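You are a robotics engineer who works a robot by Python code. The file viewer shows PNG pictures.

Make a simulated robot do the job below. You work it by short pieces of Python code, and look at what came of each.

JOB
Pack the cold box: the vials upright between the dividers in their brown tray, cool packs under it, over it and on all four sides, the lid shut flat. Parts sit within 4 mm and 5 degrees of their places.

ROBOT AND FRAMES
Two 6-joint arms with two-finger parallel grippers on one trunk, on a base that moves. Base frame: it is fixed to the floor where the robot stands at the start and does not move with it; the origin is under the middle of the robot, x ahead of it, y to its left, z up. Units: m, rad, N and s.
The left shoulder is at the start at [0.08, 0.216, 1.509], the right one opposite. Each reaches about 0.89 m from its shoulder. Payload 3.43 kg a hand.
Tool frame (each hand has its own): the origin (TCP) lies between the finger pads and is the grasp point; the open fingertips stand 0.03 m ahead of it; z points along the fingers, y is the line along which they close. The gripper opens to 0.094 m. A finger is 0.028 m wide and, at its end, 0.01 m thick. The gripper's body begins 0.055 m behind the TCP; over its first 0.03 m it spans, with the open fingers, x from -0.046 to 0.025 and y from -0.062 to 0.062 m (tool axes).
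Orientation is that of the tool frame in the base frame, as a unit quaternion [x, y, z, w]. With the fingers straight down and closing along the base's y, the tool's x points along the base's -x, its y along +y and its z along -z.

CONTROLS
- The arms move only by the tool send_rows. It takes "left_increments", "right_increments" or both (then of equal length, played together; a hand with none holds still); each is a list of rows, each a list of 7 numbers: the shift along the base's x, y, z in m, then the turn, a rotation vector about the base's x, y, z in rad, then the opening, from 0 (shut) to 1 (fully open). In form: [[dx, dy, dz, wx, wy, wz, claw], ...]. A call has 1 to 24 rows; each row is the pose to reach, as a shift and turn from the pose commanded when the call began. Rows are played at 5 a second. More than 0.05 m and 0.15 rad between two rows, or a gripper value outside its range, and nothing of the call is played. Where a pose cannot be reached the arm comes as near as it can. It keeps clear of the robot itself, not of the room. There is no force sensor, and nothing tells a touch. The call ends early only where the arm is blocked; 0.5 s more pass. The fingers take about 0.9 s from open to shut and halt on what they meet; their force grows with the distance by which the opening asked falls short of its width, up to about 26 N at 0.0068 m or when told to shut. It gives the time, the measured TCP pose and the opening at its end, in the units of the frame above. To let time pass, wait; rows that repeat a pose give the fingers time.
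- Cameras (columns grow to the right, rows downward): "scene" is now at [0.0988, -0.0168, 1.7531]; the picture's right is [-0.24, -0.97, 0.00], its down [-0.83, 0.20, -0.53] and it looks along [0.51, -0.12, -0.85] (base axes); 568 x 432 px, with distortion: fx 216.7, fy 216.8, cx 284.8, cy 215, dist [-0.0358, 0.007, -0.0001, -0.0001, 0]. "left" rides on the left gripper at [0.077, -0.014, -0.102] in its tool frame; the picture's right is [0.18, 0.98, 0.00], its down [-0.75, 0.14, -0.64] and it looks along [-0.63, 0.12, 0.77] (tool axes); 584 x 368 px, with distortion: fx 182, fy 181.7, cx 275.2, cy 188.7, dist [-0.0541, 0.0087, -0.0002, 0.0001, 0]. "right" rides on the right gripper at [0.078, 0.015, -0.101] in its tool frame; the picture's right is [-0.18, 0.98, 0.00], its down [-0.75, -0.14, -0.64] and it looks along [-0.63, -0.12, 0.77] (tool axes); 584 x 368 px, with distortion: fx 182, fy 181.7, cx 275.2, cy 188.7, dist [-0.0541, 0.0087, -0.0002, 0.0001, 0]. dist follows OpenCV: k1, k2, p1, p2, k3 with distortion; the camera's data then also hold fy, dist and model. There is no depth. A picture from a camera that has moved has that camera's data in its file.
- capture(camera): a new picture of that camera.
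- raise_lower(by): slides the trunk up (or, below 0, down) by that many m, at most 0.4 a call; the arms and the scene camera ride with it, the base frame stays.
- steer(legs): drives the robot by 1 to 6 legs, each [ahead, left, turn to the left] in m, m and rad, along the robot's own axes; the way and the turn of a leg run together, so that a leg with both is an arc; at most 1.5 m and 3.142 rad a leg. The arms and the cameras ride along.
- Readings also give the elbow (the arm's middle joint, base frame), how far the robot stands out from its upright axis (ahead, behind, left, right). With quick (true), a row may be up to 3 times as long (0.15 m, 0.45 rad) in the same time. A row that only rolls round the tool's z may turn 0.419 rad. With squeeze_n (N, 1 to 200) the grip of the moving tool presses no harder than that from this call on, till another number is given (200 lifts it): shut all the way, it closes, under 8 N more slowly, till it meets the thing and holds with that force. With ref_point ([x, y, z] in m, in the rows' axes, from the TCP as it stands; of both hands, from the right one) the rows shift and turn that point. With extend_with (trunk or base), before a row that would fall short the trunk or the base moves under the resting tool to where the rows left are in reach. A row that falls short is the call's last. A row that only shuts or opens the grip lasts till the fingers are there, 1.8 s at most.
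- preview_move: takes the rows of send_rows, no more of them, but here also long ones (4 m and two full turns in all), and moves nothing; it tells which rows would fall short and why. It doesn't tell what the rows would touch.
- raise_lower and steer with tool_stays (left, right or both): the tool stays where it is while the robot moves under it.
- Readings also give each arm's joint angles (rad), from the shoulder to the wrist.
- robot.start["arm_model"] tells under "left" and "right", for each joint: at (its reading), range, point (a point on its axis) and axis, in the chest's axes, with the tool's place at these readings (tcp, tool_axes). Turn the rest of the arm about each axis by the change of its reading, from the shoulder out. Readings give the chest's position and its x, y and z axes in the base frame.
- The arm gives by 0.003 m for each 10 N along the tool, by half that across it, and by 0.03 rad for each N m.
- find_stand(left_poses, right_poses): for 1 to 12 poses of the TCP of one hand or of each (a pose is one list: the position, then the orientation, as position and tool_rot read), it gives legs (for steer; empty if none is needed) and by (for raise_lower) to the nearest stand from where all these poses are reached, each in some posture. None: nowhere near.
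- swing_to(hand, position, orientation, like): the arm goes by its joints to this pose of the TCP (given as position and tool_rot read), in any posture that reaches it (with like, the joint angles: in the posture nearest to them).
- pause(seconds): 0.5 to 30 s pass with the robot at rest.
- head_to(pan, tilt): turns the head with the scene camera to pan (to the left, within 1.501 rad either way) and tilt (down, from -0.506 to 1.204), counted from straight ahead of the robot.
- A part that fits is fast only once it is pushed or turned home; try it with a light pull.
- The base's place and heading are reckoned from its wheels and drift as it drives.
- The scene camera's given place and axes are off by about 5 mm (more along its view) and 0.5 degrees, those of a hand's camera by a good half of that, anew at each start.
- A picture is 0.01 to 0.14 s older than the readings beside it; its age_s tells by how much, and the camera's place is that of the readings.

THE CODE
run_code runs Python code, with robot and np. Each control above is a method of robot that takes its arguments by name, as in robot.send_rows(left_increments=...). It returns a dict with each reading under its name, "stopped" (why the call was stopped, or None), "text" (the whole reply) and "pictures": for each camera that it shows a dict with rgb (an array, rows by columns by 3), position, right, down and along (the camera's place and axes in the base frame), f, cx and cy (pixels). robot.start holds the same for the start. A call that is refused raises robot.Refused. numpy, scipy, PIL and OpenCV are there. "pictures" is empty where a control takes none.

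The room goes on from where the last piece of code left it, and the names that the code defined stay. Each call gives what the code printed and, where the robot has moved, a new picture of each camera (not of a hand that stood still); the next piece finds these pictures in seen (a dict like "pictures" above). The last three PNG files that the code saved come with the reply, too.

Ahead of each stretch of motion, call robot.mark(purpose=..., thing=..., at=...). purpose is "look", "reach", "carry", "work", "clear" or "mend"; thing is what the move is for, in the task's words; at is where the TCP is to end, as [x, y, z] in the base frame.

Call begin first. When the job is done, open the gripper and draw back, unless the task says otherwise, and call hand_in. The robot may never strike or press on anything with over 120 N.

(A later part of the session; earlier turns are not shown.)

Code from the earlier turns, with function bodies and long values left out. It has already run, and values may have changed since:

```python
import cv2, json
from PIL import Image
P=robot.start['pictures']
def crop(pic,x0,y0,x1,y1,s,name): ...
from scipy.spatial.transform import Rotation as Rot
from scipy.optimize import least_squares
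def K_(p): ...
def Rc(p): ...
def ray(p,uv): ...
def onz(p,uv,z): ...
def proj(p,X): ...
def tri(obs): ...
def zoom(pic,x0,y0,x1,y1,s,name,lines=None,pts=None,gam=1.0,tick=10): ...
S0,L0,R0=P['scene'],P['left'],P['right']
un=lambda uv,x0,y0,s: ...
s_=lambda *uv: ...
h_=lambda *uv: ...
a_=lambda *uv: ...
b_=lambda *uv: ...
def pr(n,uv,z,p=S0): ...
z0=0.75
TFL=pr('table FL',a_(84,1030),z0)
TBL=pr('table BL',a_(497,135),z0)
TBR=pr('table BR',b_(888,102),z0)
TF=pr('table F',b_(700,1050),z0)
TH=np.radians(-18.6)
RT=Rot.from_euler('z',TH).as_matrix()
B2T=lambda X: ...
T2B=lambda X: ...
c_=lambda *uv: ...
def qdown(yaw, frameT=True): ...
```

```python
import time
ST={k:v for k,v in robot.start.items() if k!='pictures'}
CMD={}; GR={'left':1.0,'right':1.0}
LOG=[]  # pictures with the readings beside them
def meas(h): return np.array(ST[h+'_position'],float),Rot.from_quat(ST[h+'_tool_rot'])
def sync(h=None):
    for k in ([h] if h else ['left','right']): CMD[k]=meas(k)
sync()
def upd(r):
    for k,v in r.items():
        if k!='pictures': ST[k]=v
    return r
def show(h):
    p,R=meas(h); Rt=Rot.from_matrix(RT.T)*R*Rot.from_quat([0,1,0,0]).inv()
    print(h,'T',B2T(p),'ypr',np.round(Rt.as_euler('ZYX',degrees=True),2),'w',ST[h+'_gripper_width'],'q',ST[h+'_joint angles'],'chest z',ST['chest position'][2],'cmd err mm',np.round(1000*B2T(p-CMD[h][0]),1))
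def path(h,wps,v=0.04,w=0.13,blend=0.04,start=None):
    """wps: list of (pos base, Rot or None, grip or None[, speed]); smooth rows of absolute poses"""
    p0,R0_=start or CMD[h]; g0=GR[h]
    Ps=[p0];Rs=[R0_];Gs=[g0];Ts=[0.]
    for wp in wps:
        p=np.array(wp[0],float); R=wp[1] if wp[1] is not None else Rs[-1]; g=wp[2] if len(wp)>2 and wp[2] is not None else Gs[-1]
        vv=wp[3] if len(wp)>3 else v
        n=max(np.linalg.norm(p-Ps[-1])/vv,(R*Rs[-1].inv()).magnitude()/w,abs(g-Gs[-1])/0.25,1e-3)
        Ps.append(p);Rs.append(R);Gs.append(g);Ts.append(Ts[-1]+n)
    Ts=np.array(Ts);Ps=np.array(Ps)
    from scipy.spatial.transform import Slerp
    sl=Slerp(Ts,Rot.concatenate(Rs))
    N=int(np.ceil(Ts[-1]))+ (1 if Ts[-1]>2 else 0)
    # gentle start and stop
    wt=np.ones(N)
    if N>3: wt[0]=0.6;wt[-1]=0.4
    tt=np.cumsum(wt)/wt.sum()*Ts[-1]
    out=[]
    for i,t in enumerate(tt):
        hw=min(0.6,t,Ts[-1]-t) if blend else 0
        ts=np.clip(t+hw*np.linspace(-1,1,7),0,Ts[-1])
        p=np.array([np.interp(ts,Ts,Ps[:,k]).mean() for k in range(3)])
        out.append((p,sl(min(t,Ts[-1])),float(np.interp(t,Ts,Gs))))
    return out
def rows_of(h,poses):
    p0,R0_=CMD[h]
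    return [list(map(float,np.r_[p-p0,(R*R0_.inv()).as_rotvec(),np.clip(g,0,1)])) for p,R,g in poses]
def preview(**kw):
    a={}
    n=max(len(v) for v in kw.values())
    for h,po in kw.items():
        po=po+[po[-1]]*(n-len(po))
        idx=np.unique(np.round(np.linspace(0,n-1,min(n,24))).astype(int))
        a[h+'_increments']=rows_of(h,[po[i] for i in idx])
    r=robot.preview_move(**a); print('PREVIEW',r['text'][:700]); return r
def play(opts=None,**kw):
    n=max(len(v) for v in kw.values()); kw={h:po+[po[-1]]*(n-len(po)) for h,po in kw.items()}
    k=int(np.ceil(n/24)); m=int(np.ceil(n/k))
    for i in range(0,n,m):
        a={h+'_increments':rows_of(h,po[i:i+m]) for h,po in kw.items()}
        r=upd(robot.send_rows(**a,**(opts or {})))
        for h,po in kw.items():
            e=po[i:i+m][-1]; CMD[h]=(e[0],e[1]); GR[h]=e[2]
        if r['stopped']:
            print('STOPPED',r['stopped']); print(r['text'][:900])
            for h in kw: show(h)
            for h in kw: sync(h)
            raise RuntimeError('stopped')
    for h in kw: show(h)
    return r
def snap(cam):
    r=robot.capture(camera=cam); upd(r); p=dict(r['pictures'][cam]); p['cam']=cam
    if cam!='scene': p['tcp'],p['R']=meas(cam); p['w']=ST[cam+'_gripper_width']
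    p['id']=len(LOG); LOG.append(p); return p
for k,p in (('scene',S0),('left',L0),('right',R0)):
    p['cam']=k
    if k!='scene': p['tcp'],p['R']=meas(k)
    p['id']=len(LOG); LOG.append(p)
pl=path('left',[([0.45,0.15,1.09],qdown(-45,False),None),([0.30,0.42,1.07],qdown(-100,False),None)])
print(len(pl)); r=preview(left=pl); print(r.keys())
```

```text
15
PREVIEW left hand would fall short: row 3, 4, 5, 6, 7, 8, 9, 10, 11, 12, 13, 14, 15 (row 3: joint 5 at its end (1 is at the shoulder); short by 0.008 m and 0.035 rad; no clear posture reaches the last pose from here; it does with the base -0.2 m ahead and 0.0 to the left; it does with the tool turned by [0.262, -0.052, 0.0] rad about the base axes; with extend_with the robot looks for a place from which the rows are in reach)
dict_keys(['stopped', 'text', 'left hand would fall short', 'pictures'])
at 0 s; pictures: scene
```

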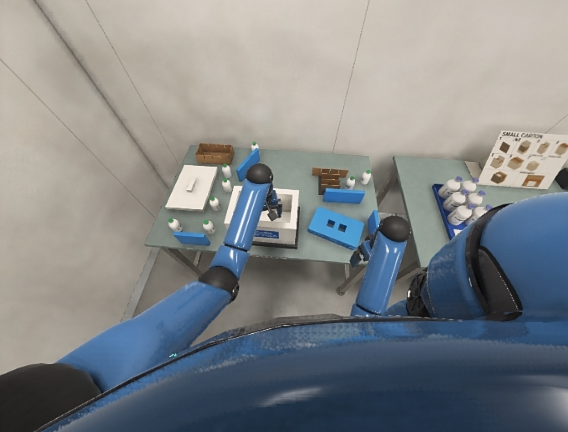

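```python
L1,L2=0.3643,0.3197
def ik(h,p,R,base=None,cz=None):
    """returns (reach margin m, wrist bend rad, J1, J2, elbow, roll6, elbow pos); base=(x,y,heading)"""
    bx,by,bh=base if base is not None else ST['robot x, y, heading']
    cz=cz if cz is not None else ST['chest position'][2]
    Rb=Rot.from_euler('z',bh); pl_=Rb.inv().apply(np.array(p)-[bx,by,cz]); Rl=(Rb.inv()*R).as_matrix()
    sh=np.array([0.0797,0.2156 if h=='left' else -0.2156,0])
    w=pl_-0.205*Rl[:,2]-sh; r=np.hypot(w[0],w[1]); d=np.linalg.norm(w); az=np.arctan2(w[1],w[0])
    c=np.clip((d*d-L1*L1-L2*L2)/(2*L1*L2),-1,1); e=np.arccos(c)
    a1=np.arctan2(r,-w[2])-np.arctan2(L2*np.sin(e),L1+L2*np.cos(e))
    q1=a1-0.102; q3=e+0.218; ph=q1+q3
    er=np.array([np.cos(az),np.sin(az),0]); f=er*np.sin(ph)+np.array([0,0,-np.cos(ph)])
    bend=np.arccos(np.clip(f@Rl[:,2],-1,1))
    n=np.cross(f,Rl[:,2]); n/=np.linalg.norm(n); x0=np.cross(n,Rl[:,2])
    roll=np.arctan2(np.cross(x0,Rl[:,0])@(-Rl[:,2]),x0@Rl[:,0])
    el=sh+L1*(er*np.sin(a1)+np.array([0,0,-np.cos(a1)]))
    return dict(reach=round(L1+L2-d,3),bend=round(bend,3),az=round(az,2),q1=round(q1,2),q3=round(q3,2),roll=round(roll,2),elbow=np.round(Rb.apply(el)+[bx,by,cz],3))
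print(ik('left',*meas('left')),ik('right',*meas('right')))
def chk(h,poses,**k):
    I=[ik(h,p,R,**k) for p,R,g in poses]
    print('chk',h,'n',len(I),'reach min',min(i['reach'] for i in I),'bend max',max(i['bend'] for i in I),'q3 max',max(i['q3'] for i in I),'roll',min(i['roll'] for i in I),max(i['roll'] for i in I),'az',min(i['az'] for i in I),max(i['az'] for i in I),'elbow z min',min(i['elbow'][2] for i in I))
pl=path('left',[([0.53,0.15,1.055],qdown(-35,False),None),([0.47,0.34,1.035],qdown(-70,False),None),([0.32,0.42,1.03],qdown(-100,False),None)])
chk('left',pl); r=preview(left=pl)
if not r['left hand would fall short'] or 'row' not in str(r['left hand would fall short']):
    robot.mark(purpose='reach',thing='short cool pack on the left',at=[0.32,0.42,1.03])
    play(left=pl)
    L1_=snap('left'); S1=snap('scene')
    zoom(L1_,0,0,584,368,2.4,'a.png',tick=50); zoom(S1,135,125,405,275,5,'b.png',tick=20)
```

```text
{'reach': np.float64(0.114), 'bend': np.float64(1.892), 'az': np.float64(-0.54), 'q1': np.float64(0.5), 'q3': np.float64(1.39), 'roll': np.float64(0.53), 'elbow': array([0.259, 0.109, 1.207])} {'reach': np.float64(0.326), 'bend': np.float64(2.011), 'az': np.float64(-0.62), 'q1': np.float64(-0.25), 'q3': np.float64(2.27), 'roll': np.float64(0.62), 'elbow': array([ 0.038, -0.186,  1.147])}
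chk left n 16 reach min 0.123 bend max 1.979 q3 max 2.06 roll -2.46 0.43 az -0.5 0.71 elbow z min 1.143
PREVIEW every row is in reach
Traceback (most recent call last):
  File "code6", line 25, in <module>
    if not r['left hand would fall short'] or 'row' not in str(r['left hand would fall short']):
           ~^^^^^^^^^^^^^^^^^^^^^^^^^^^^^^
KeyError: 'left hand would fall short'
at 0 s; pictures: scene
```

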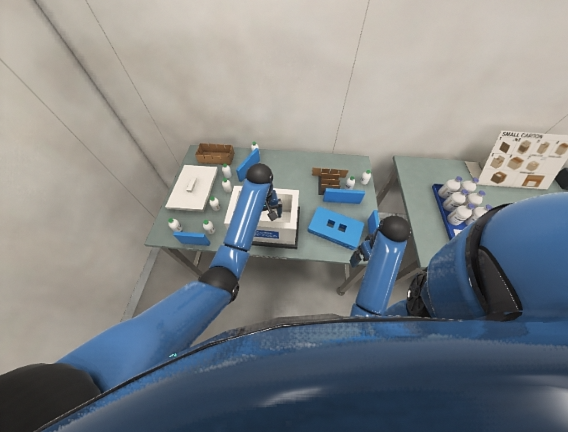

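```python
def ok(**kw):
    r=preview(**kw); return 'every row is in reach' in r['text']
robot.mark(purpose='reach',thing='short cool pack on the left',at=[0.32,0.42,1.03])
play(left=pl)
L1_=snap('left'); S1=snap('scene')
zoom(L1_,0,0,584,368,2.4,'a.png',tick=50); zoom(S1,135,125,405,275,5,'b.png',tick=20)
print(ST['stands out'],ST['robot x, y, heading'],ST['chest position'])
```

```text
left T [0.171  0.5028 1.0303] ypr [-81.79  -0.32   0.03] w 0.0942 q [0.709, -0.066, 0.0, 2.047, 0.005, -1.983, -2.457] chest z 1.5074 cmd err mm [1.6 2.7 0.3]
[0.386, 0.333, 0.527, 0.424] [0.0023, -0.0017, 0.002] [0.0008, -0.0006, 1.5074]
at 4 s; pictures: scene, left, a.png, b.png
```

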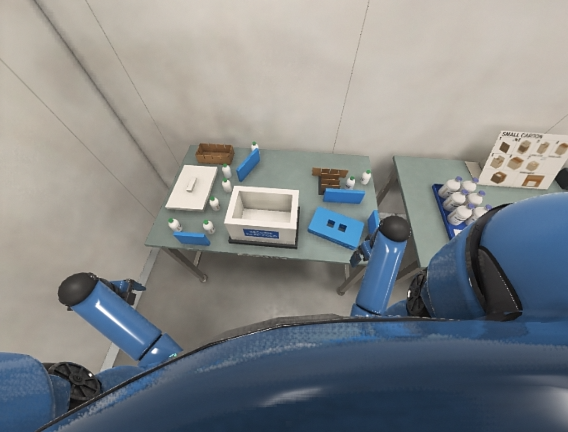

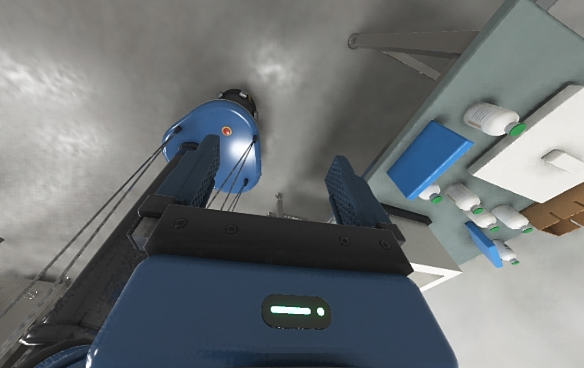

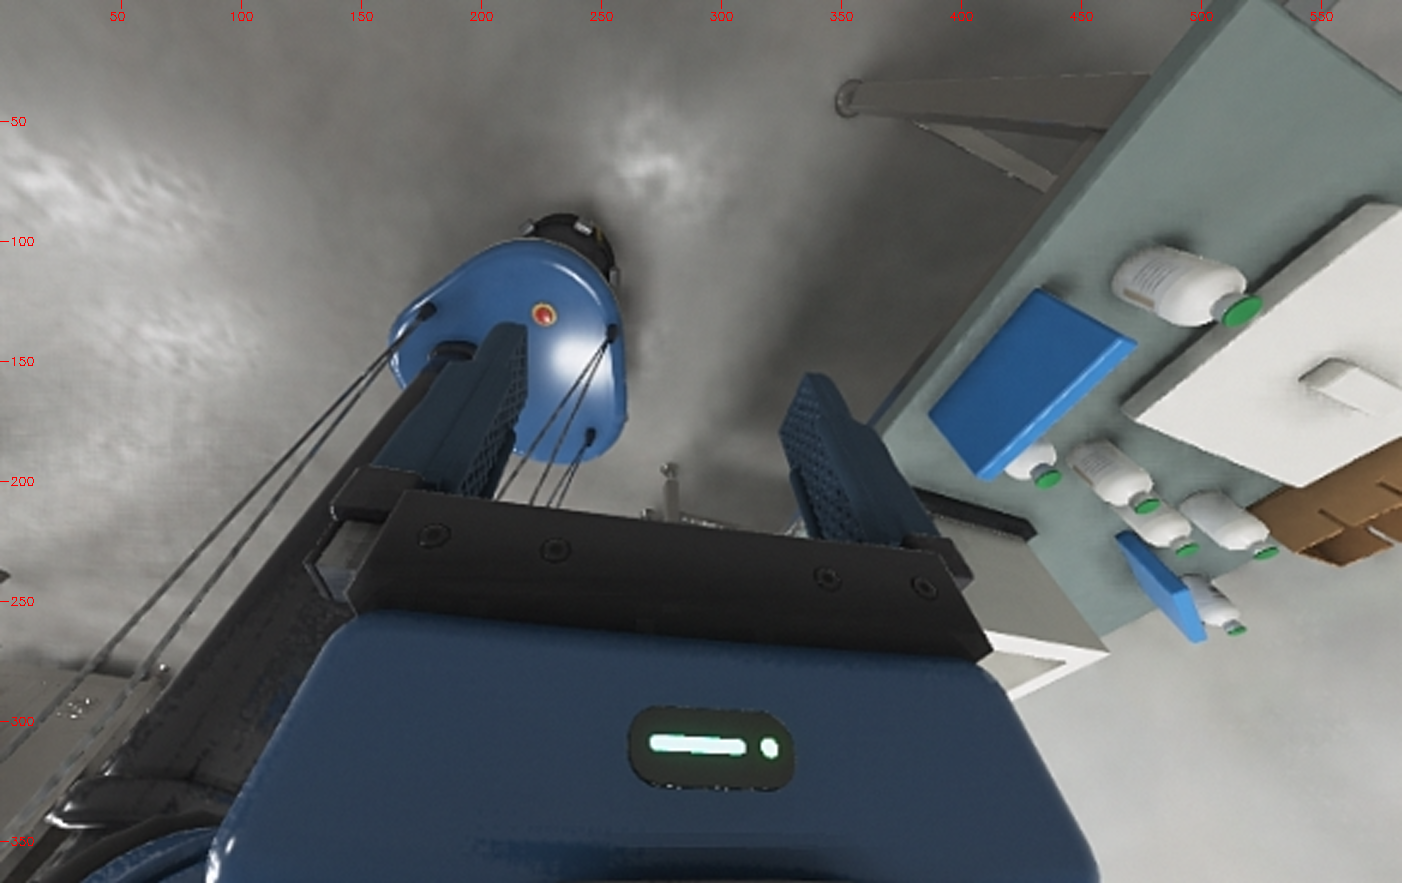

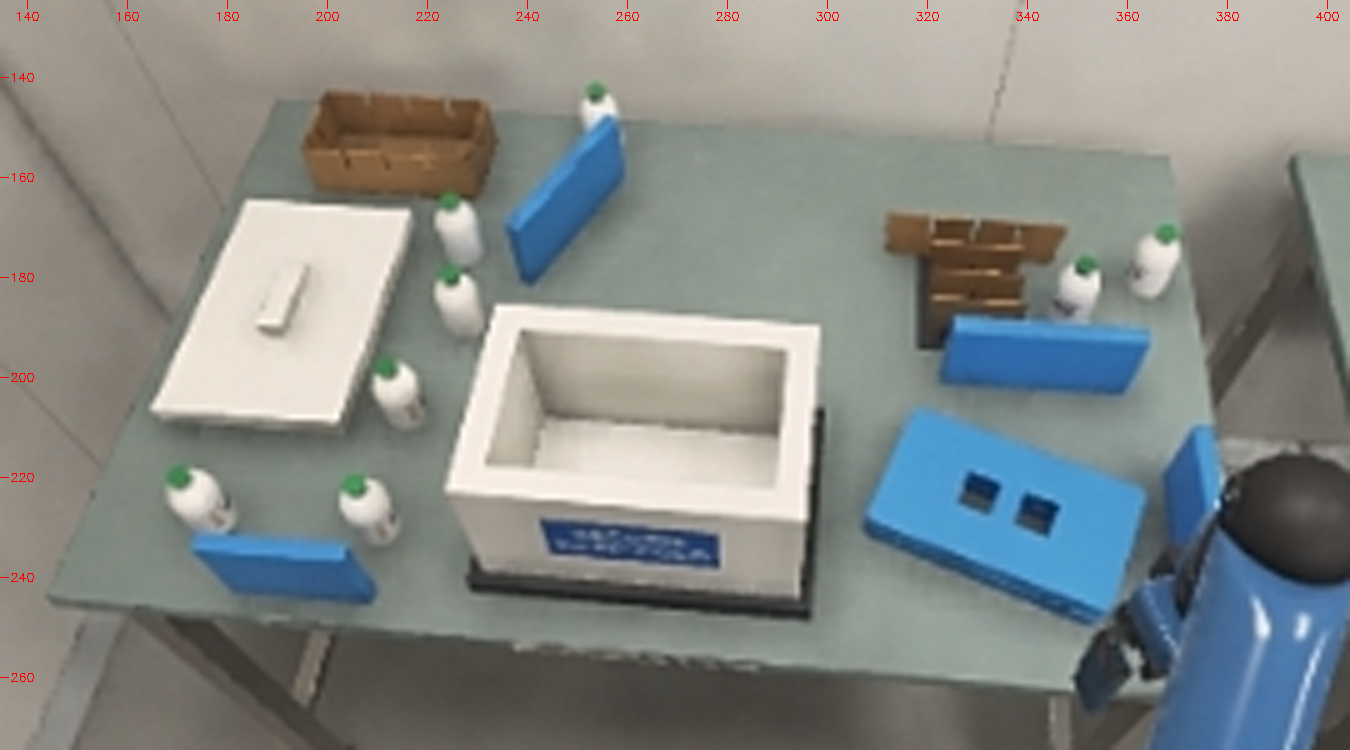

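```python
g_=lambda *uv:un(uv,0,0,2.4)
def ony(p,uv,y):
    d=ray(p,uv); t=(y-p['position'][1])/d[1]; return p['position']+t*d
print('col base',ony(L1_,g_(452,350),0),'col back edge',ony(L1_,g_(300,540),0),ony(L1_,g_(110,760),0))
print('foot L',onz(L1_,g_(611,335),0.25),'foot R',onz(L1_,g_(590,438),0.25),tri([(L1_,g_(590,438)),(R0,h_(812,25))]),tri([(L1_,g_(611,335)),(R0,h_(1004,50))]))
show('left')
lines=[([x,0,0.25],[x,0,1.3],(255,0,0)) for x in (-0.2,-0.1,0,0.1)]+[([-0.3,0,z],[0.3,0,z],(255,255,0)) for z in (0.5,0.75,0.9,1.0,1.1,1.2)]
zoom(L1_,0,80,330,368,4,'a.png',lines=lines,gam=0.6,tick=50)
zoom(L1_,380,80,584,280,6,'b.png')
```

```text
col base [-0.2017  0.      0.136 ] col back edge [-0.2103  0.      0.739 ] [-0.234   0.      1.0218]
foot L [0.2159 0.0916 0.25  ] foot R [ 0.1427 -0.1917  0.25  ] (array([ 0.1507, -0.1644,  0.2848]), array([ 0.2,  0. , -0. , -0.1])) (array([0.2216, 0.1081, 0.2857]), array([ 0.3,  0. , -0. , -0.2]))
left T [0.171  0.5028 1.0303] ypr [-81.79  -0.32   0.03] w 0.0942 q [0.709, -0.066, 0.0, 2.047, 0.005, -1.983, -2.457] chest z 1.5074 cmd err mm [1.6 2.7 0.3]
at 4 s; pictures: a.png, b.png
```

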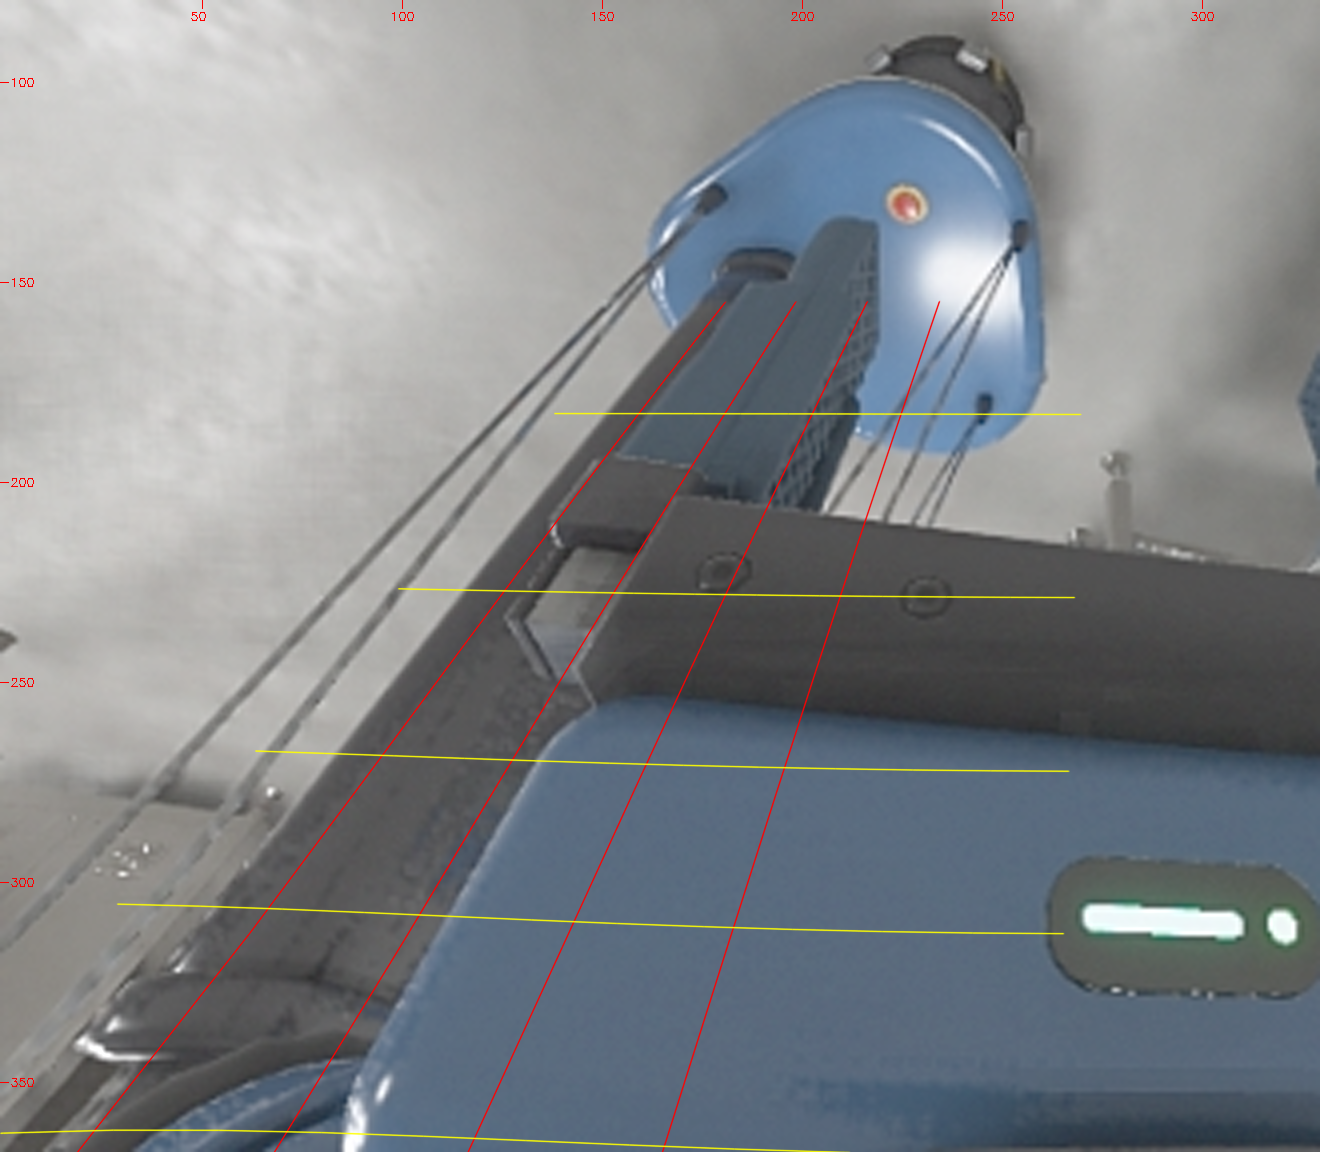

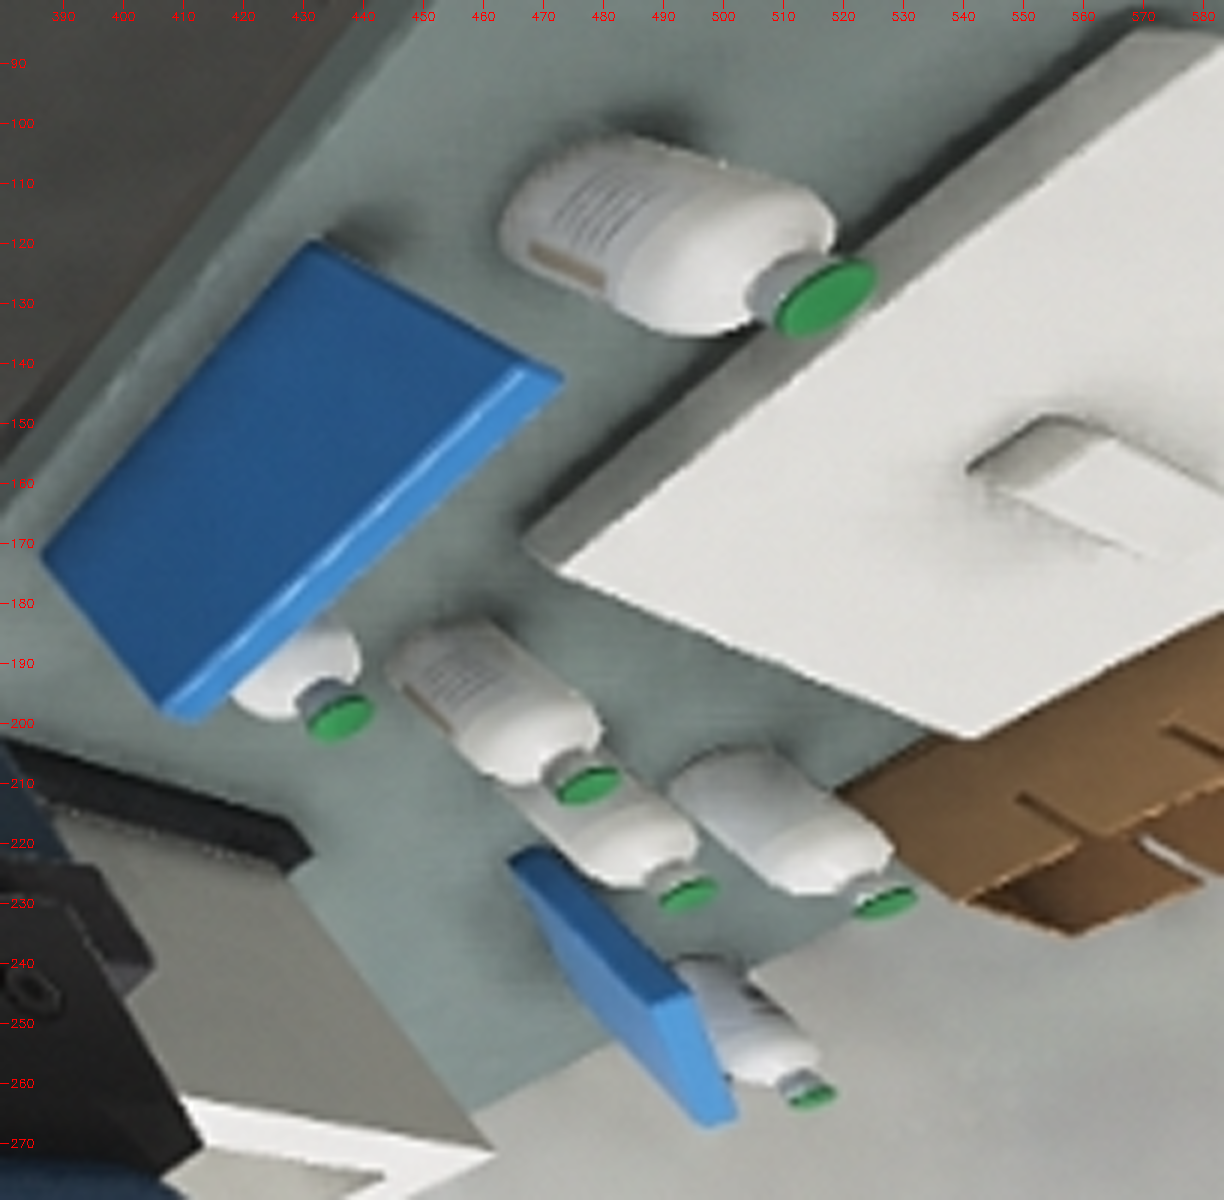

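```python
def stay(foot,uv):
    c=L1_['position']; n=np.cross(foot-c,ray(L1_,uv))
    out=[]
    for cx in (-0.2,-0.15,-0.1):
        z=c[2]-(n[0]*(cx-c[0])+n[1]*(0-c[1]))/n[2]
        top=np.array([cx,0,z]); out.append((round(z,2),foot+(top-foot)*(0.72-foot[2])/(z-foot[2])))
    return out
k_=lambda *uv:un(uv,0,80,4)
for uv in [(886,520),(832,513)]: print(stay(np.array([0.2216,0.108,0.286]),k_(*uv)))
for uv in [(930,526),(915,523)]: print(stay(np.array([0.1507,-0.1644,0.285]),k_(*uv)))
m_=lambda *uv:un(uv,380,80,6)
for n,s,l in [('v5',a_(322,813),m_(826,297)),('v6',a_(637,828),m_(340,718)),('v4',a_(694,614),m_(589,785)),('v3',a_(809,449),m_(688,894)),('v2',a_(809,316),m_(885,902)),('v1',a_(1072,118),m_(812,1096)),
  ('lid FR',a_(612,712),m_(557,570)),('lid BR',a_(740,335),m_(972,738)),('tray FR top',a_(858,238),m_(958,903)),('tray BR top',a_(878,138),m_(1075,935)),('box BL',c_(231,132),m_(497,1155)),('pack top L',a_(346,937),m_(527,368)),('pack top R',a_(626,955),m_(166,712))]:
    X,r=tri([(S0,s),(L1_,l)]); print(n,B2T(X),r)
```

```text
[(np.float64(3.28), array([0.1604, 0.0923, 0.72  ])), (np.float64(2.87), array([0.1591, 0.0898, 0.72  ])), (np.float64(2.46), array([0.1574, 0.0864, 0.72  ]))]
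[(np.float64(1.89), array([0.1079, 0.0789, 0.72  ])), (np.float64(1.66), array([0.1043, 0.0739, 0.72  ])), (np.float64(1.43), array([0.0994, 0.067 , 0.72  ]))]
[(np.float64(2.81), array([ 0.0904, -0.1361,  0.72  ])), (np.float64(2.52), array([ 0.0922, -0.1324,  0.72  ])), (np.float64(2.22), array([ 0.0944, -0.1275,  0.72  ]))]
[(np.float64(2.01), array([ 0.0622, -0.1229,  0.72  ])), (np.float64(1.82), array([ 0.0652, -0.1177,  0.72  ])), (np.float64(1.62), array([ 0.0692, -0.1109,  0.72  ]))]
v5 [0.5743 0.6108 0.8457] [1.3 1.4 0.4 0. ]
v6 [0.5794 0.4376 0.8462] [1.  1.5 0.7 0.1]
v4 [0.7217 0.4432 0.8445] [1.2 1.5 0.7 0.1]
v3 [0.851  0.4065 0.8436] [1.2 1.4 0.6 0. ]
v2 [0.9623 0.4324 0.8416] [1.3 1.4 0.6 0. ]
v1 [1.1634 0.2947 0.841 ] [1.2 1.3 0.7 0. ]
lid FR [0.6884 0.5021 0.7856] [1.1 1.4 0.6 0. ]
lid BR [0.9958 0.5024 0.786 ] [1.1 1.1 0.4 0. ]
tray FR top [1.0645 0.4328 0.8191] [0.5 0.5 0.2 0. ]
tray BR top [1.1593 0.4368 0.8209] [ 0.9  0.9  0.3 -0. ]
box BL [0.7397 0.3132 0.9379] [0.9 1.2 0.6 0.1]
pack top L [0.4968 0.5646 0.8562] [1.3 1.7 0.6 0. ]
pack top R [0.503  0.4212 0.8522] [0.7 1.3 0.6 0.1]
at 4 s; pictures: none, as the robot has not moved
```

```python
print('edge',[B2T(onz(L1_,m_(*uv),0.75)) for uv in [(0,528),(220,262),(437,2)]])
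def drive_to(u,v,hd,**k):
    x,y,h=ST['robot x, y, heading']; tgt=T2B([u,v,0]); th=TH+np.radians(hd)-h
    d=Rot.from_euler('z',-h-th/2).apply(tgt-[x,y,0]); s=np.sin(th/2)/(th/2) if abs(th)>1e-4 else 1
    leg=[float(d[0]/s),float(d[1]/s),float(th)]; print('leg',leg)
    r=upd(robot.steer(legs=[leg],**k)); print('stopped',r['stopped'],'t',ST['t']); sync()
    x,y,h=ST['robot x, y, heading']; print('base T',B2T([x,y,0]),np.degrees(h-TH))
robot.mark(purpose='reach',thing='flat cool pack for the bottom',at=list(T2B([0.68,-0.185,1.045])))
drive_to(0.322,0.11,12)
show('left');show('right')
S2=snap('scene');L2_=snap('left');R2=snap('right')
zoom(S2,100,130,460,330,4,'a.png',tick=20); zoom(R2,0,0,584,260,2.5,'b.png',tick=50); zoom(L2_,0,0,584,300,2.5,'c.png',tick=50)
```

```text
edge [array([0.478 , 0.4251, 0.75  ]), array([0.4787, 0.5477, 0.75  ]), array([0.4807, 0.6385, 0.75  ])]
leg [0.33743507227146574, 0.022374548541143766, -0.11719173063162575]
stopped None t 7.2
base T [0.3194 0.1132 0.    ] 11.724506458430122
left T [0.5477 0.5896 1.033 ] ypr [-88.39  -0.23   0.12] w 0.0942 q [0.707, -0.066, 0.0, 2.046, 0.003, -1.983, -2.454] chest z 1.5081 cmd err mm [0. 0. 0.]
right T [ 0.673  -0.1868  1.045 ] ypr [11.72 -0.11  0.01] w 0.0942 q [0.618, -0.244, 0.0, 2.257, 0.0, -2.009, -0.618] chest z 1.5081 cmd err mm [0. 0. 0.]
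at 7 s; pictures: scene, right, left, a.png, b.png, c.png
```

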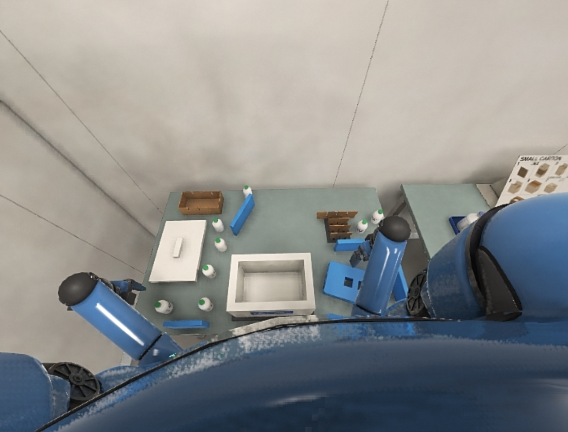

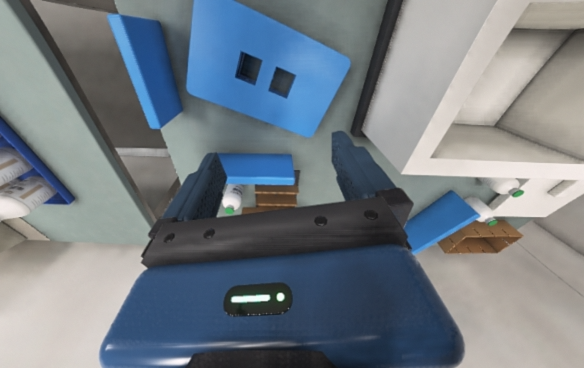

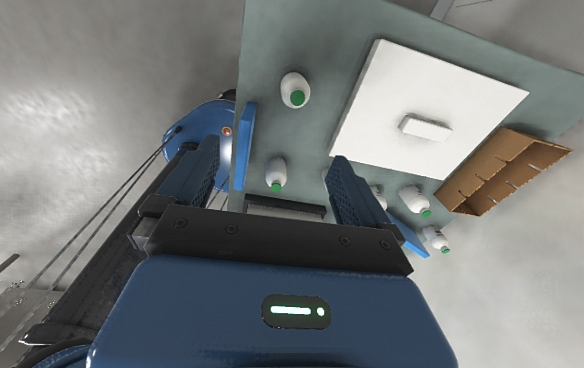

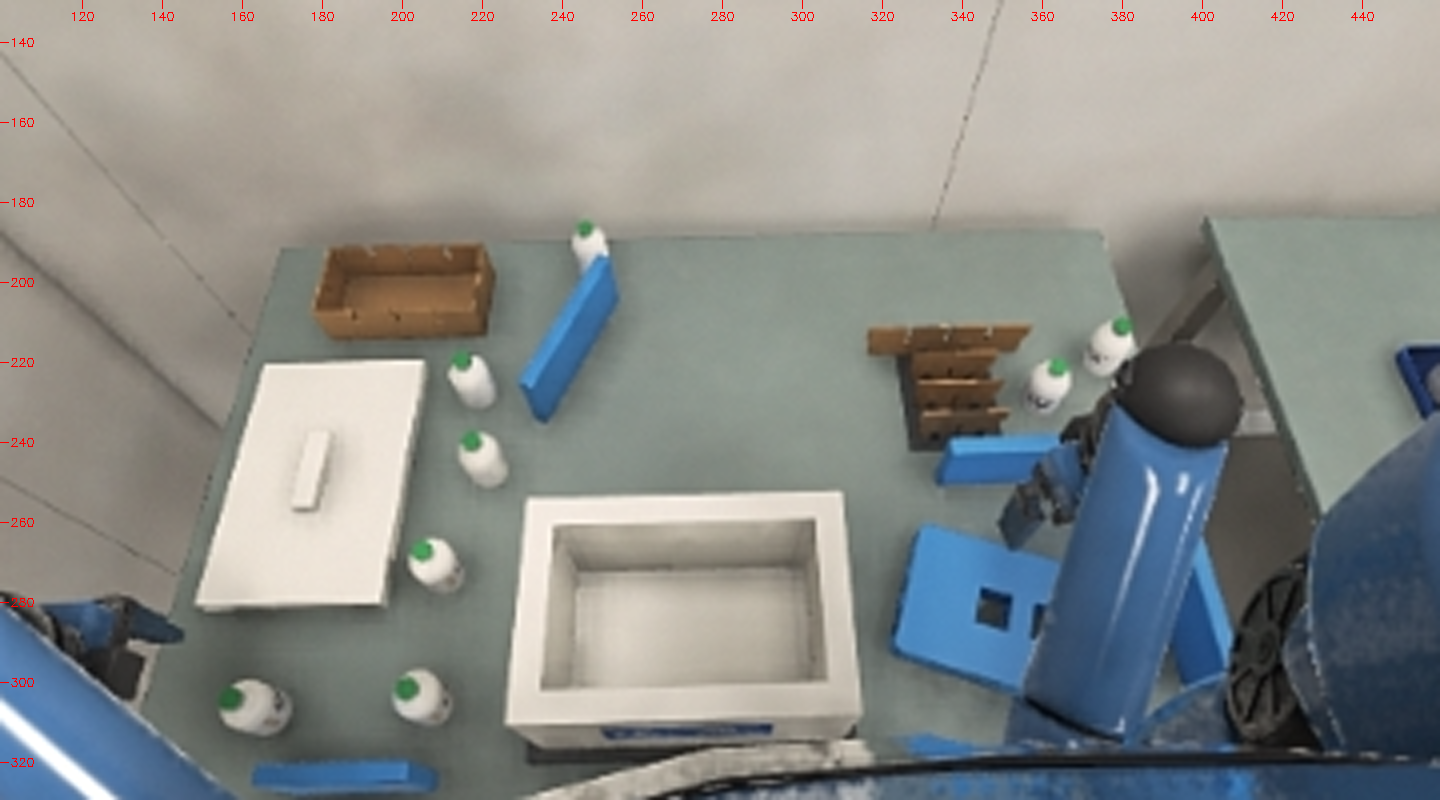

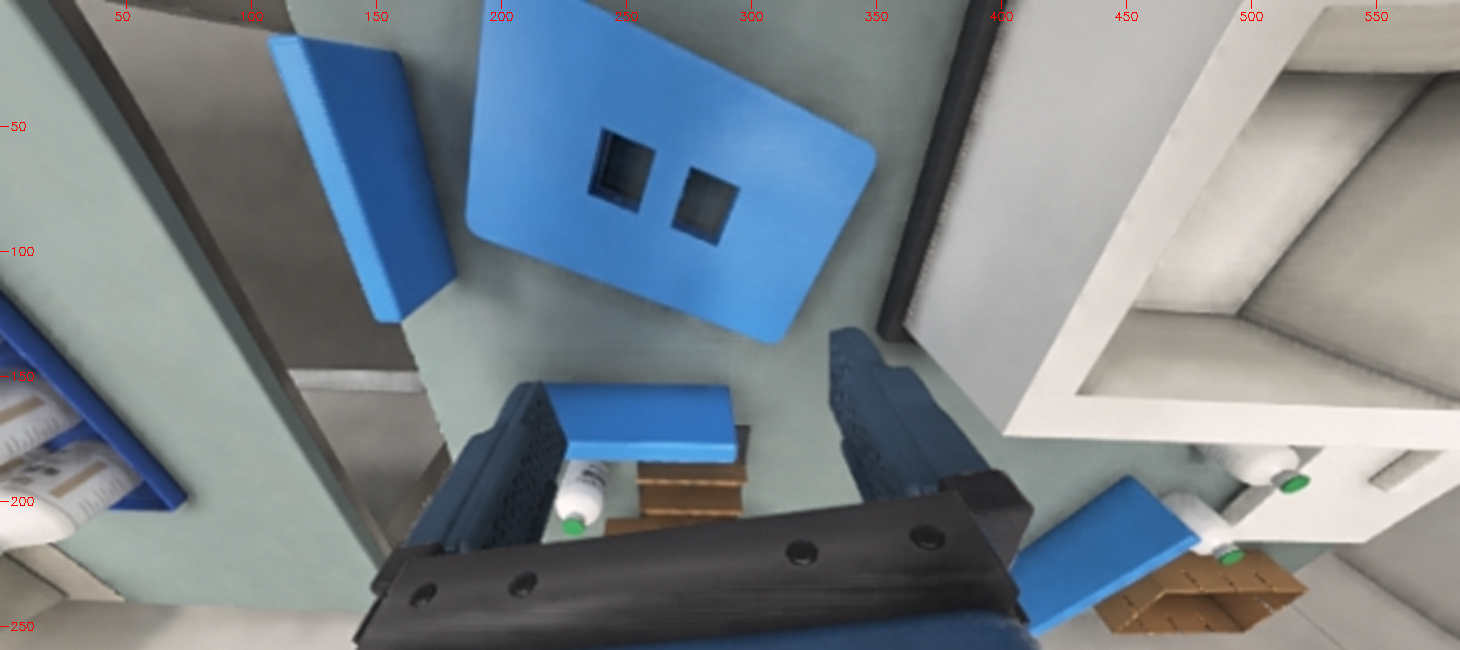

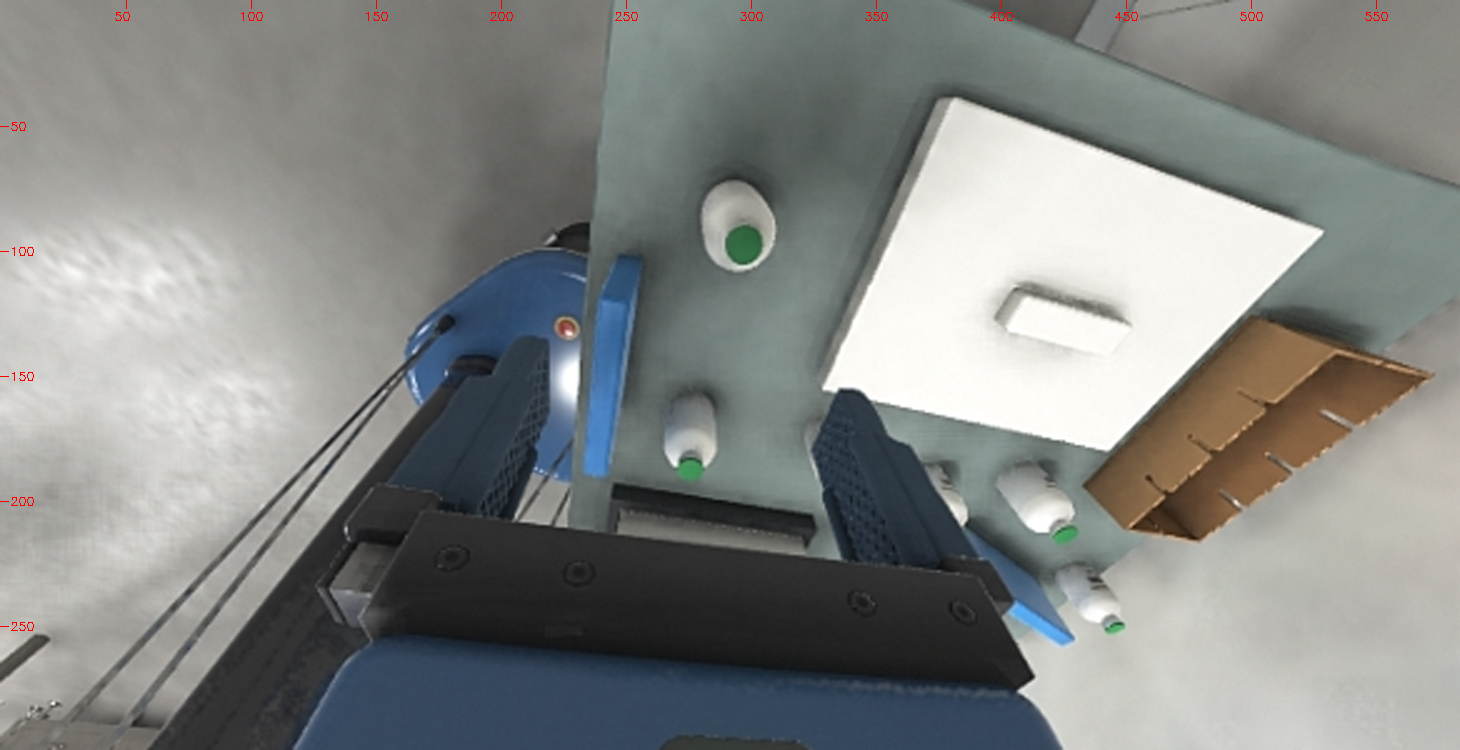

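```python
src=r'''
from scipy.ndimage import map_coordinates, gaussian_filter
from scipy.sparse import lil_matrix
PAR={};PRI={};OBJ={};EOBS={};POBS=[]
def par(n,val,sig):
    val=np.array(val,float); PAR[n]=val.copy(); PRI[n]=(val.copy(),np.broadcast_to(np.array(sig,float),val.shape).copy())
def rv(v): return cv2.Rodrigues(np.array(v,float))[0]
def Rz(a): c,s=np.cos(a),np.sin(a); return np.array([[c,-s,0],[s,c,0],[0,0,1.]])
def reg(p,stand,objs):
    p['stand']=stand; p['objs']=list(objs); p['Rc']=Rc(p)
    if 'im%d'%p['id'] not in PAR:
        par('im%d'%p['id'],np.zeros(6),[0.0009]*3+[0.0025]*3 if p['cam']!='scene' else [0.001]*3+[0.002]*3)
    p['f32']=gaussian_filter(p['rgb'].astype(float),(0.6,0.6,0))
def standT(p,c,R):
    s=PAR['st'+p['stand']]; M=Rz(s[2]); o=np.array([0.64,0.16,0])
    return M@(RT.T@c-o)+o+[s[0],s[1],0], M@RT.T@R
def camT(p):
    d=PAR['cam'+p['cam']]; e=PAR['im%d'%p['id']]
    c=p['position']+p['Rc']@(d[:3]+e[:3]); R=p['Rc']@rv(e[3:])@rv(d[3:])
    return standT(p,c,R)
def toolT(p):
    e=PAR['im%d'%p['id']]; D=p['Rc']@rv(e[3:])@p['Rc'].T
    c=p['position']+p['Rc']@e[:3]+D@(p['tcp']-p['position'])
    return standT(p,c,D@p['R'].as_matrix())
def cp(p):
    c,R=camT(p); q=dict(p); q.update(position=c,right=R[:,0],down=R[:,1],along=R[:,2]); return q
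def pose(n,p=None):
    o=OBJ[n]; x=PAR[n]; R=Rz(x[3])@rv([x[4],x[5],0]); t=x[:3].copy()
    if o.get('hand'):
        R=R@o.get('R0',np.eye(3))
        c,M=toolT(p); return c+M@t,M@R
    return t,R
def cub(lo,hi,r=0,inner=False,which=None):
    E=[];lo=np.array(lo,float);hi=np.array(hi,float)
    for ax in range(3):
        a,b=[k for k in range(3) if k!=ax]
        for sa in (0,1):
            for sb in (0,1):
                A=lo.copy();B=lo.copy();A[ax]=lo[ax]+r;B[ax]=hi[ax]-r
                n1=np.zeros(3);n2=np.zeros(3);n1[a]=2*sa-1;n2[b]=2*sb-1
                A[a]=B[a]=(hi[a]-r if sa else lo[a]+r);A[b]=B[b]=(hi[b]-r if sb else lo[b]+r)
                top=(b==2 and sb==1); bot=(b==2 and sb==0); kind='top' if top else 'bot' if bot else 'vert'
                if which and kind not in which: continue
                E.append((A,B,r,n1,n2))
    return E
def geom(n):
    o=OBJ[n]; return o['fn'](PAR[o['dims']])
def hit(c,X,t,R,lo,hi,eps=0.0012):
    o=(c-t)@R; d=(X-c)@R; lo=np.array(lo,float);hi=np.array(hi,float); e=np.minimum(eps,(hi-lo)*0.4); lo=lo+e;hi=hi-e
    with np.errstate(all='ignore'):
        t1=(lo-o)/d;t2=(hi-o)/d
    tn=np.nanmax(np.minimum(t1,t2),1);tf=np.nanmin(np.maximum(t1,t2),1)
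    return (tn<tf)&(tn<1-0.003/np.linalg.norm(d,axis=1))&(tf>0)
def gripper_solids(w):
    h=w/2
    return [([-0.015,h-0.001,-0.06],[0.015,h+0.017,0.012]),([-0.015,-h-0.017,-0.06],[0.015,-h+0.001,0.012]),([-0.011,h-0.001,0],[0.011,h+0.012,0.032]),([-0.011,-h-0.012,0],[0.011,-h+0.001,0.032]),([-0.047,-0.066,-0.2],[0.027,0.066,-0.052])]
def visible(p,X):
    c,R=camT(p); v=np.ones(len(X),bool)
    for n in p['objs']:
        t,M=pose(n,p)
        for lo,hi in geom(n)[1]: v&=~hit(c,X,t,M,lo,hi)
    if p['cam']!='scene':
        t,M=toolT(p)
        for lo,hi in gripper_solids(p['w']): v&=~hit(c,X,t,M,lo,hi,eps=-0.001)
    return v
def find_edges(p,names,rng=3,step=4,thr=5):
    q=cp(p); c=q['position']; H,W=p['rgb'].shape[:2]
    for n in names:
        t,M=pose(n,p); out=[]
        for k,(A,B,r,n1,n2) in enumerate(geom(n)[0]):
            A=t+M@A;B=t+M@B; ax=(B-A)/np.linalg.norm(B-A); sg=0
            if r>0:
                f1=(M@n1)@(c-A)>0; f2=(M@n2)@(c-A)>0
                if f1==f2: continue
                nn=np.cross(ax,A-c); nn/=np.linalg.norm(nn); sg=np.sign(nn@(M@(n1+n2))); A=A+sg*r*nn;B=B+sg*r*nn
            s=np.linspace(0,1,200); X=A+s[:,None]*(B-A); uv=proj(q,X)
            cc=(X-c)@Rc(q); good=np.isfinite(uv[:,0])&(np.hypot(cc[:,0],cc[:,1])<2.6*cc[:,2])
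            if good.sum()<5: continue
            X=X[good];uv=uv[good]; L=np.r_[0,np.cumsum(np.linalg.norm(np.diff(uv,axis=0),axis=1))]
            if L[-1]<7: continue
            idx=np.unique(np.searchsorted(L,np.arange(2.5,L[-1]-2,step)).clip(1,len(L)-2))
            tg=uv[idx+1]-uv[idx-1]; tg/=np.linalg.norm(tg,axis=1)[:,None]; nm=tg[:,::-1]*[1,-1]; u0=uv[idx]
            v=visible(p,X[idx])&(u0[:,0]>rng+2)&(u0[:,0]<W-rng-3)&(u0[:,1]>rng+2)&(u0[:,1]<H-rng-3)
            if p.get('mask') is not None: v&=p['mask'][u0[:,1].astype(int).clip(0,H-1),u0[:,0].astype(int).clip(0,W-1)]==0
            ds=np.arange(-rng-0.75,rng+0.76,0.25)
            for u,tt,nn in zip(u0[v],tg[v],nm[v]):
                pts=u+ds[:,None,None]*nn+np.array([-1.2,0,1.2])[None,:,None]*tt
                pr_=np.stack([map_coordinates(p['f32'][...,ch],[pts[...,1],pts[...,0]],order=1).mean(1) for ch in range(3)],1)
                g=np.linalg.norm(pr_[4:]-pr_[:-4],axis=1)/1.732; dd=ds[2:-2]
                pk=[i for i in range(1,len(g)-1) if g[i]>=g[i-1] and g[i]>g[i+1] and g[i]>thr]
                if not pk: continue
                i=max(pk,key=lambda i:np.sqrt(g[i])*np.exp(-0.5*(dd[i]/(0.8*rng))**2))
                lo_,hi_=max(i-4,0),min(i+5,len(g)); w=np.clip(g[lo_:hi_]-0.7*g[i],0,None)
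                x=u+nn*((w*dd[lo_:hi_]).sum()/w.sum()); out.append((k,sg,x[0],x[1]))
        if out:
            o=np.array(out); und=cv2.undistortPointsIter(o[:,None,2:4].copy(),K_(p),p['dist'],None,None,(3,50,1e-9))[:,0]
            EOBS[(p['id'],n)]=dict(k=o[:,0].astype(int),sg=o[:,1],uv=o[:,2:4],d=np.c_[und,np.ones(len(o))])
        else: EOBS.pop((p['id'],n),None)
def eres(key):
    p=LOG[key[0]];n=key[1];o=EOBS[key]; c,R=camT(p); t,M=pose(n,p); E=geom(n)[0]
    A=(np.array([e[0] for e in E])@M.T+t-c)@R; B=(np.array([e[1] for e in E])@M.T+t-c)@R; r=np.array([e[2] for e in E])
    ax=B-A;ax/=np.linalg.norm(ax,axis=1)[:,None]; nn=np.cross(ax,A); nn/=np.linalg.norm(nn,axis=1)[:,None]
    k=o['k']; off=(o['sg']*r[k])[:,None]*nn[k]; N=np.cross(ax[k],A[k]+off)
    return p['f']*(N*o['d']).sum(1)/np.hypot(N[:,0],N[:,1])
def pres(ob):
    i,n,fn,uv,sig=ob; p=LOG[i]; t,M=pose(n,p); X=t+M@np.array(fn(PAR[OBJ[n]['dims']]),float)
    return (proj(cp(p),X)[0]-uv)/sig
def solve(free=None,imgs=None,it=8,quiet=False):
    blocks=[]
    dep=lambda i,n:{'cam'+LOG[i]['cam'],'im%d'%i,'st'+LOG[i]['stand'],n,OBJ[n]['dims']}
    for key in EOBS:
        if imgs is None or key[0] in imgs: blocks.append((dep(*key),(lambda key=key:eres(key)),key))
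    for ob in POBS:
        if imgs is None or ob[0] in imgs: blocks.append((dep(ob[0],ob[1]),(lambda ob=ob:pres(ob)),None))
    used=set().union(*[b[0] for b in blocks]); names=[n for n in PAR if n in used and (free is None or n in free)]
    ix={};N=0
    for n in names:
        for j in range(len(PAR[n])):
            if PRI[n][1][j]>0: ix[(n,j)]=N;N+=1
    blocks=[b for b in blocks if b[0]&set(names)]
    for _ in range(it):
        Hh=np.zeros((N,N));g=np.zeros(N)
        for (n,j),i in ix.items(): s=PRI[n][1][j]; Hh[i,i]+=1/s**2; g[i]+=(PAR[n][j]-PRI[n][0][j])/s**2
        for d,f,key in blocks:
            r=f(); cols=[(n,j) for n in d for j in range(len(PAR[n])) if (n,j) in ix]; J=np.zeros((len(r),len(cols)))
            for a,(n,j) in enumerate(cols):
                PAR[n][j]+=1e-6; J[:,a]=(f()-r)/1e-6; PAR[n][j]-=1e-6
            if key is not None:
                k=EOBS[key]['k']; cnt=np.bincount(k)[k]; w=1/(0.35**2+cnt*0.15**2)/(1+(r/0.6)**2)
            else: w=np.ones(len(r))/(1+(r/3)**2)
            I=[ix[c] for c in cols]; Hh[np.ix_(I,I)]+=J.T@(w[:,None]*J); g[I]+=J.T@(w*r)
        dx=-np.linalg.solve(Hh,g)
        for (n,j),i in ix.items(): PAR[n][j]+=dx[i]
        if np.abs(dx).max()<3e-5: break
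    C=np.sqrt(np.diag(np.linalg.inv(Hh))); global SD
    SD={n:np.array([C[ix[(n,j)]] if (n,j) in ix else 0 for j in range(len(PAR[n]))]) for n in names}
    if not quiet:
        r=np.concatenate([b[1]() for b in blocks]); print('fit n',len(r),'median abs',round(np.median(np.abs(r)),3))
def rep(*ns):
    for n in ns: print(n,PAR[n],'sd mm',np.round(1000*SD.get(n,np.zeros(1)),1))
def overlay(p,box,s,name,names=None,dots=True,gam=1.0,tick=20,extra=None):
    q=cp(p); x0,y0,x1,y1=box; zoom(q,x0,y0,x1,y1,s,name,gam=gam,tick=tick,lines=extra); im=np.array(Image.open(name))
    T=lambda uv:(int(round(((uv[0]-x0+.5)*s-.5)*16)),int(round(((uv[1]-y0+.5)*s-.5)*16)))
    for n in (names if names is not None else p['objs']):
        t,M=pose(n,p)
        for A,B,r,n1,n2 in geom(n)[0]:
            if r>0: A=A+r*(n1+n2)*.75;B=B+r*(n1+n2)*.75
            X=t+(A+np.linspace(0,1,40)[:,None]*(B-A))@M.T; uv=proj(q,X); cc=(X-q['position'])@Rc(q); v=visible(p,X)&np.isfinite(uv[:,0])&(np.hypot(cc[:,0],cc[:,1])<2.6*cc[:,2])
            for i in range(39):
                if v[i] and v[i+1]: cv2.line(im,T(uv[i]),T(uv[i+1]),(255,0,0),1,cv2.LINE_AA,4)
        if dots and (p['id'],n) in EOBS:
            for u in EOBS[(p['id'],n)]['uv']: cv2.circle(im,T(u),24,(255,255,0),-1,cv2.LINE_AA,4)
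    Image.fromarray(im).save(name)
def g_box(d):
    a,b,w,h,fl=d  # half outer u, half outer v, wall, height, floor thickness
    E=cub([-a,-b,0.02],[a,b,h],which=['top','vert'])+cub([-a+w,-b+w,fl],[a-w,b-w,h],which=['top'])+cub([-a+w,-b+w,fl],[a-w,b-w,h],which=['bot'])
    S=[([-a,-b,0],[-a+w,b,h]),([a-w,-b,0],[a,b,h]),([-a,-b,0],[a,-b+w,h]),([-a,b-w,0],[a,b,h]),([-a,-b,0],[a,b,fl])]
    return E,S
def g_pack(d):
    t,l,h,r=d; return cub([-t/2,-l/2,0],[t/2,l/2,h],r),[([-t/2+.001,-l/2+.001,0],[t/2-.001,l/2-.001,h-.001])]
def g_flat(d):
    a,b,h,r,hw,y0,y1=d  # origin on the top face
    E=cub([-a,-b,-h],[a,b,0],r,which=['top','bot'])+cub([-hw,y0,-h],[hw,y1,0],which=['top'])+cub([-hw,-y1,-h],[hw,-y0,0],which=['top'])
    return E,[([-a+.001,-b+.001,-h],[a-.001,b-.001,-.001])]
def g_table(d):
    a,b=d; return cub([-a,-b,-0.02],[a,b,0],which=['top']),[]
def g_lid(d):
    a,b,t,ha,hb,hh=d
    return cub([-a,-b,-t],[a,b,0],which=['top','bot']),[([-a,-b,-t],[a,b,0]),([-ha,-hb,0],[ha,hb,hh])]
def g_vial(d):
    r,h,rc,hs=d; return [],[([-r,-r,0],[r,r,hs]),([-rc,-rc,0],[rc,rc,h])]
def obj(n,fn,dims,x,sig,**k): OBJ[n]=dict(fn=fn,dims=dims,**k); par(n,x,sig)
'''
open('fit.py','w').write(src); exec(src)
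par('camscene',[0,0,0,0,0,0],[.005,.005,.008,.009,.009,.009]); par('camleft',np.zeros(6),[.003,.003,.005,.005,.005,.005]); par('camright',np.zeros(6),[.003,.003,.005,.005,.005,.005])
par('st0',[0,0,0],[.008,.008,.012]); par('stB',[0,0,0],0)
Q2=R2
for uv in [(272,36),(300,38),(380,320),(400,320)]: print('RR',B2T(onz(R2,h_(*uv),0.85)))
for uv in [(398,52),(456,276)]: print('RRb',B2T(onz(R2,h_(*uv),0.75)))
for uv in [(880,150),(775,350),(462,228),(604,127),(656,151),(638,212),(586,191),(692,166),(740,187),(718,246),(671,224)]: print('flat',B2T(onz(R2,h_(*uv),0.79)))
for uv in [(1003,434),(1078,394),(1325,8)]: print('box',B2T(onz(R2,h_(*uv),0.93)))
for uv in [(958,97),(1324,232),(1108,450),(826,388)]: print('lid',B2T(onz(L2_,h_(*uv),0.785)))
s2=lambda *uv:un(uv,100,130,4)
for uv in [(527,497),(842,491),(861,713),(506,724)]: print('boxS',B2T(onz(S2,s2(*uv),0.93)))
```

```text
RR [ 0.5667 -0.3928  0.85  ]
RR [ 0.5676 -0.3791  0.85  ]
RR [ 0.7117 -0.395   0.85  ]
RR [ 0.7117 -0.3809  0.85  ]
RRb [ 0.5668 -0.3808  0.75  ]
RRb [ 0.7129 -0.3829  0.75  ]
flat [ 0.614 -0.062  0.79 ]
flat [ 0.7573 -0.1117  0.79  ]
flat [ 0.6669 -0.349   0.79  ]
flat [ 0.6067 -0.2413  0.79  ]
flat [ 0.6192 -0.2084  0.79  ]
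flat [ 0.6557 -0.2217  0.79  ]
flat [ 0.6431 -0.2567  0.79  ]
flat [ 0.6272 -0.1847  0.79  ]
flat [ 0.6388 -0.1518  0.79  ]
flat [ 0.677  -0.1645  0.79  ]
flat [ 0.663  -0.1987  0.79  ]
box [0.7411 0.0024 0.93  ]
box [0.7127 0.0335 0.93  ]
box [0.5581 0.0337 0.93  ]
lid [0.6904 0.7067 0.785 ]
lid [1.0014 0.7048 0.785 ]
lid [0.9991 0.4976 0.785 ]
lid [0.6903 0.499  0.785 ]
boxS [0.7514 0.3184 0.93  ]
boxS [0.7479 0.0004 0.93  ]
boxS [0.5377 0.0027 0.93  ]
boxS [0.5381 0.3171 0.93  ]
at 7 s; pictures: none, as the robot has not moved
```

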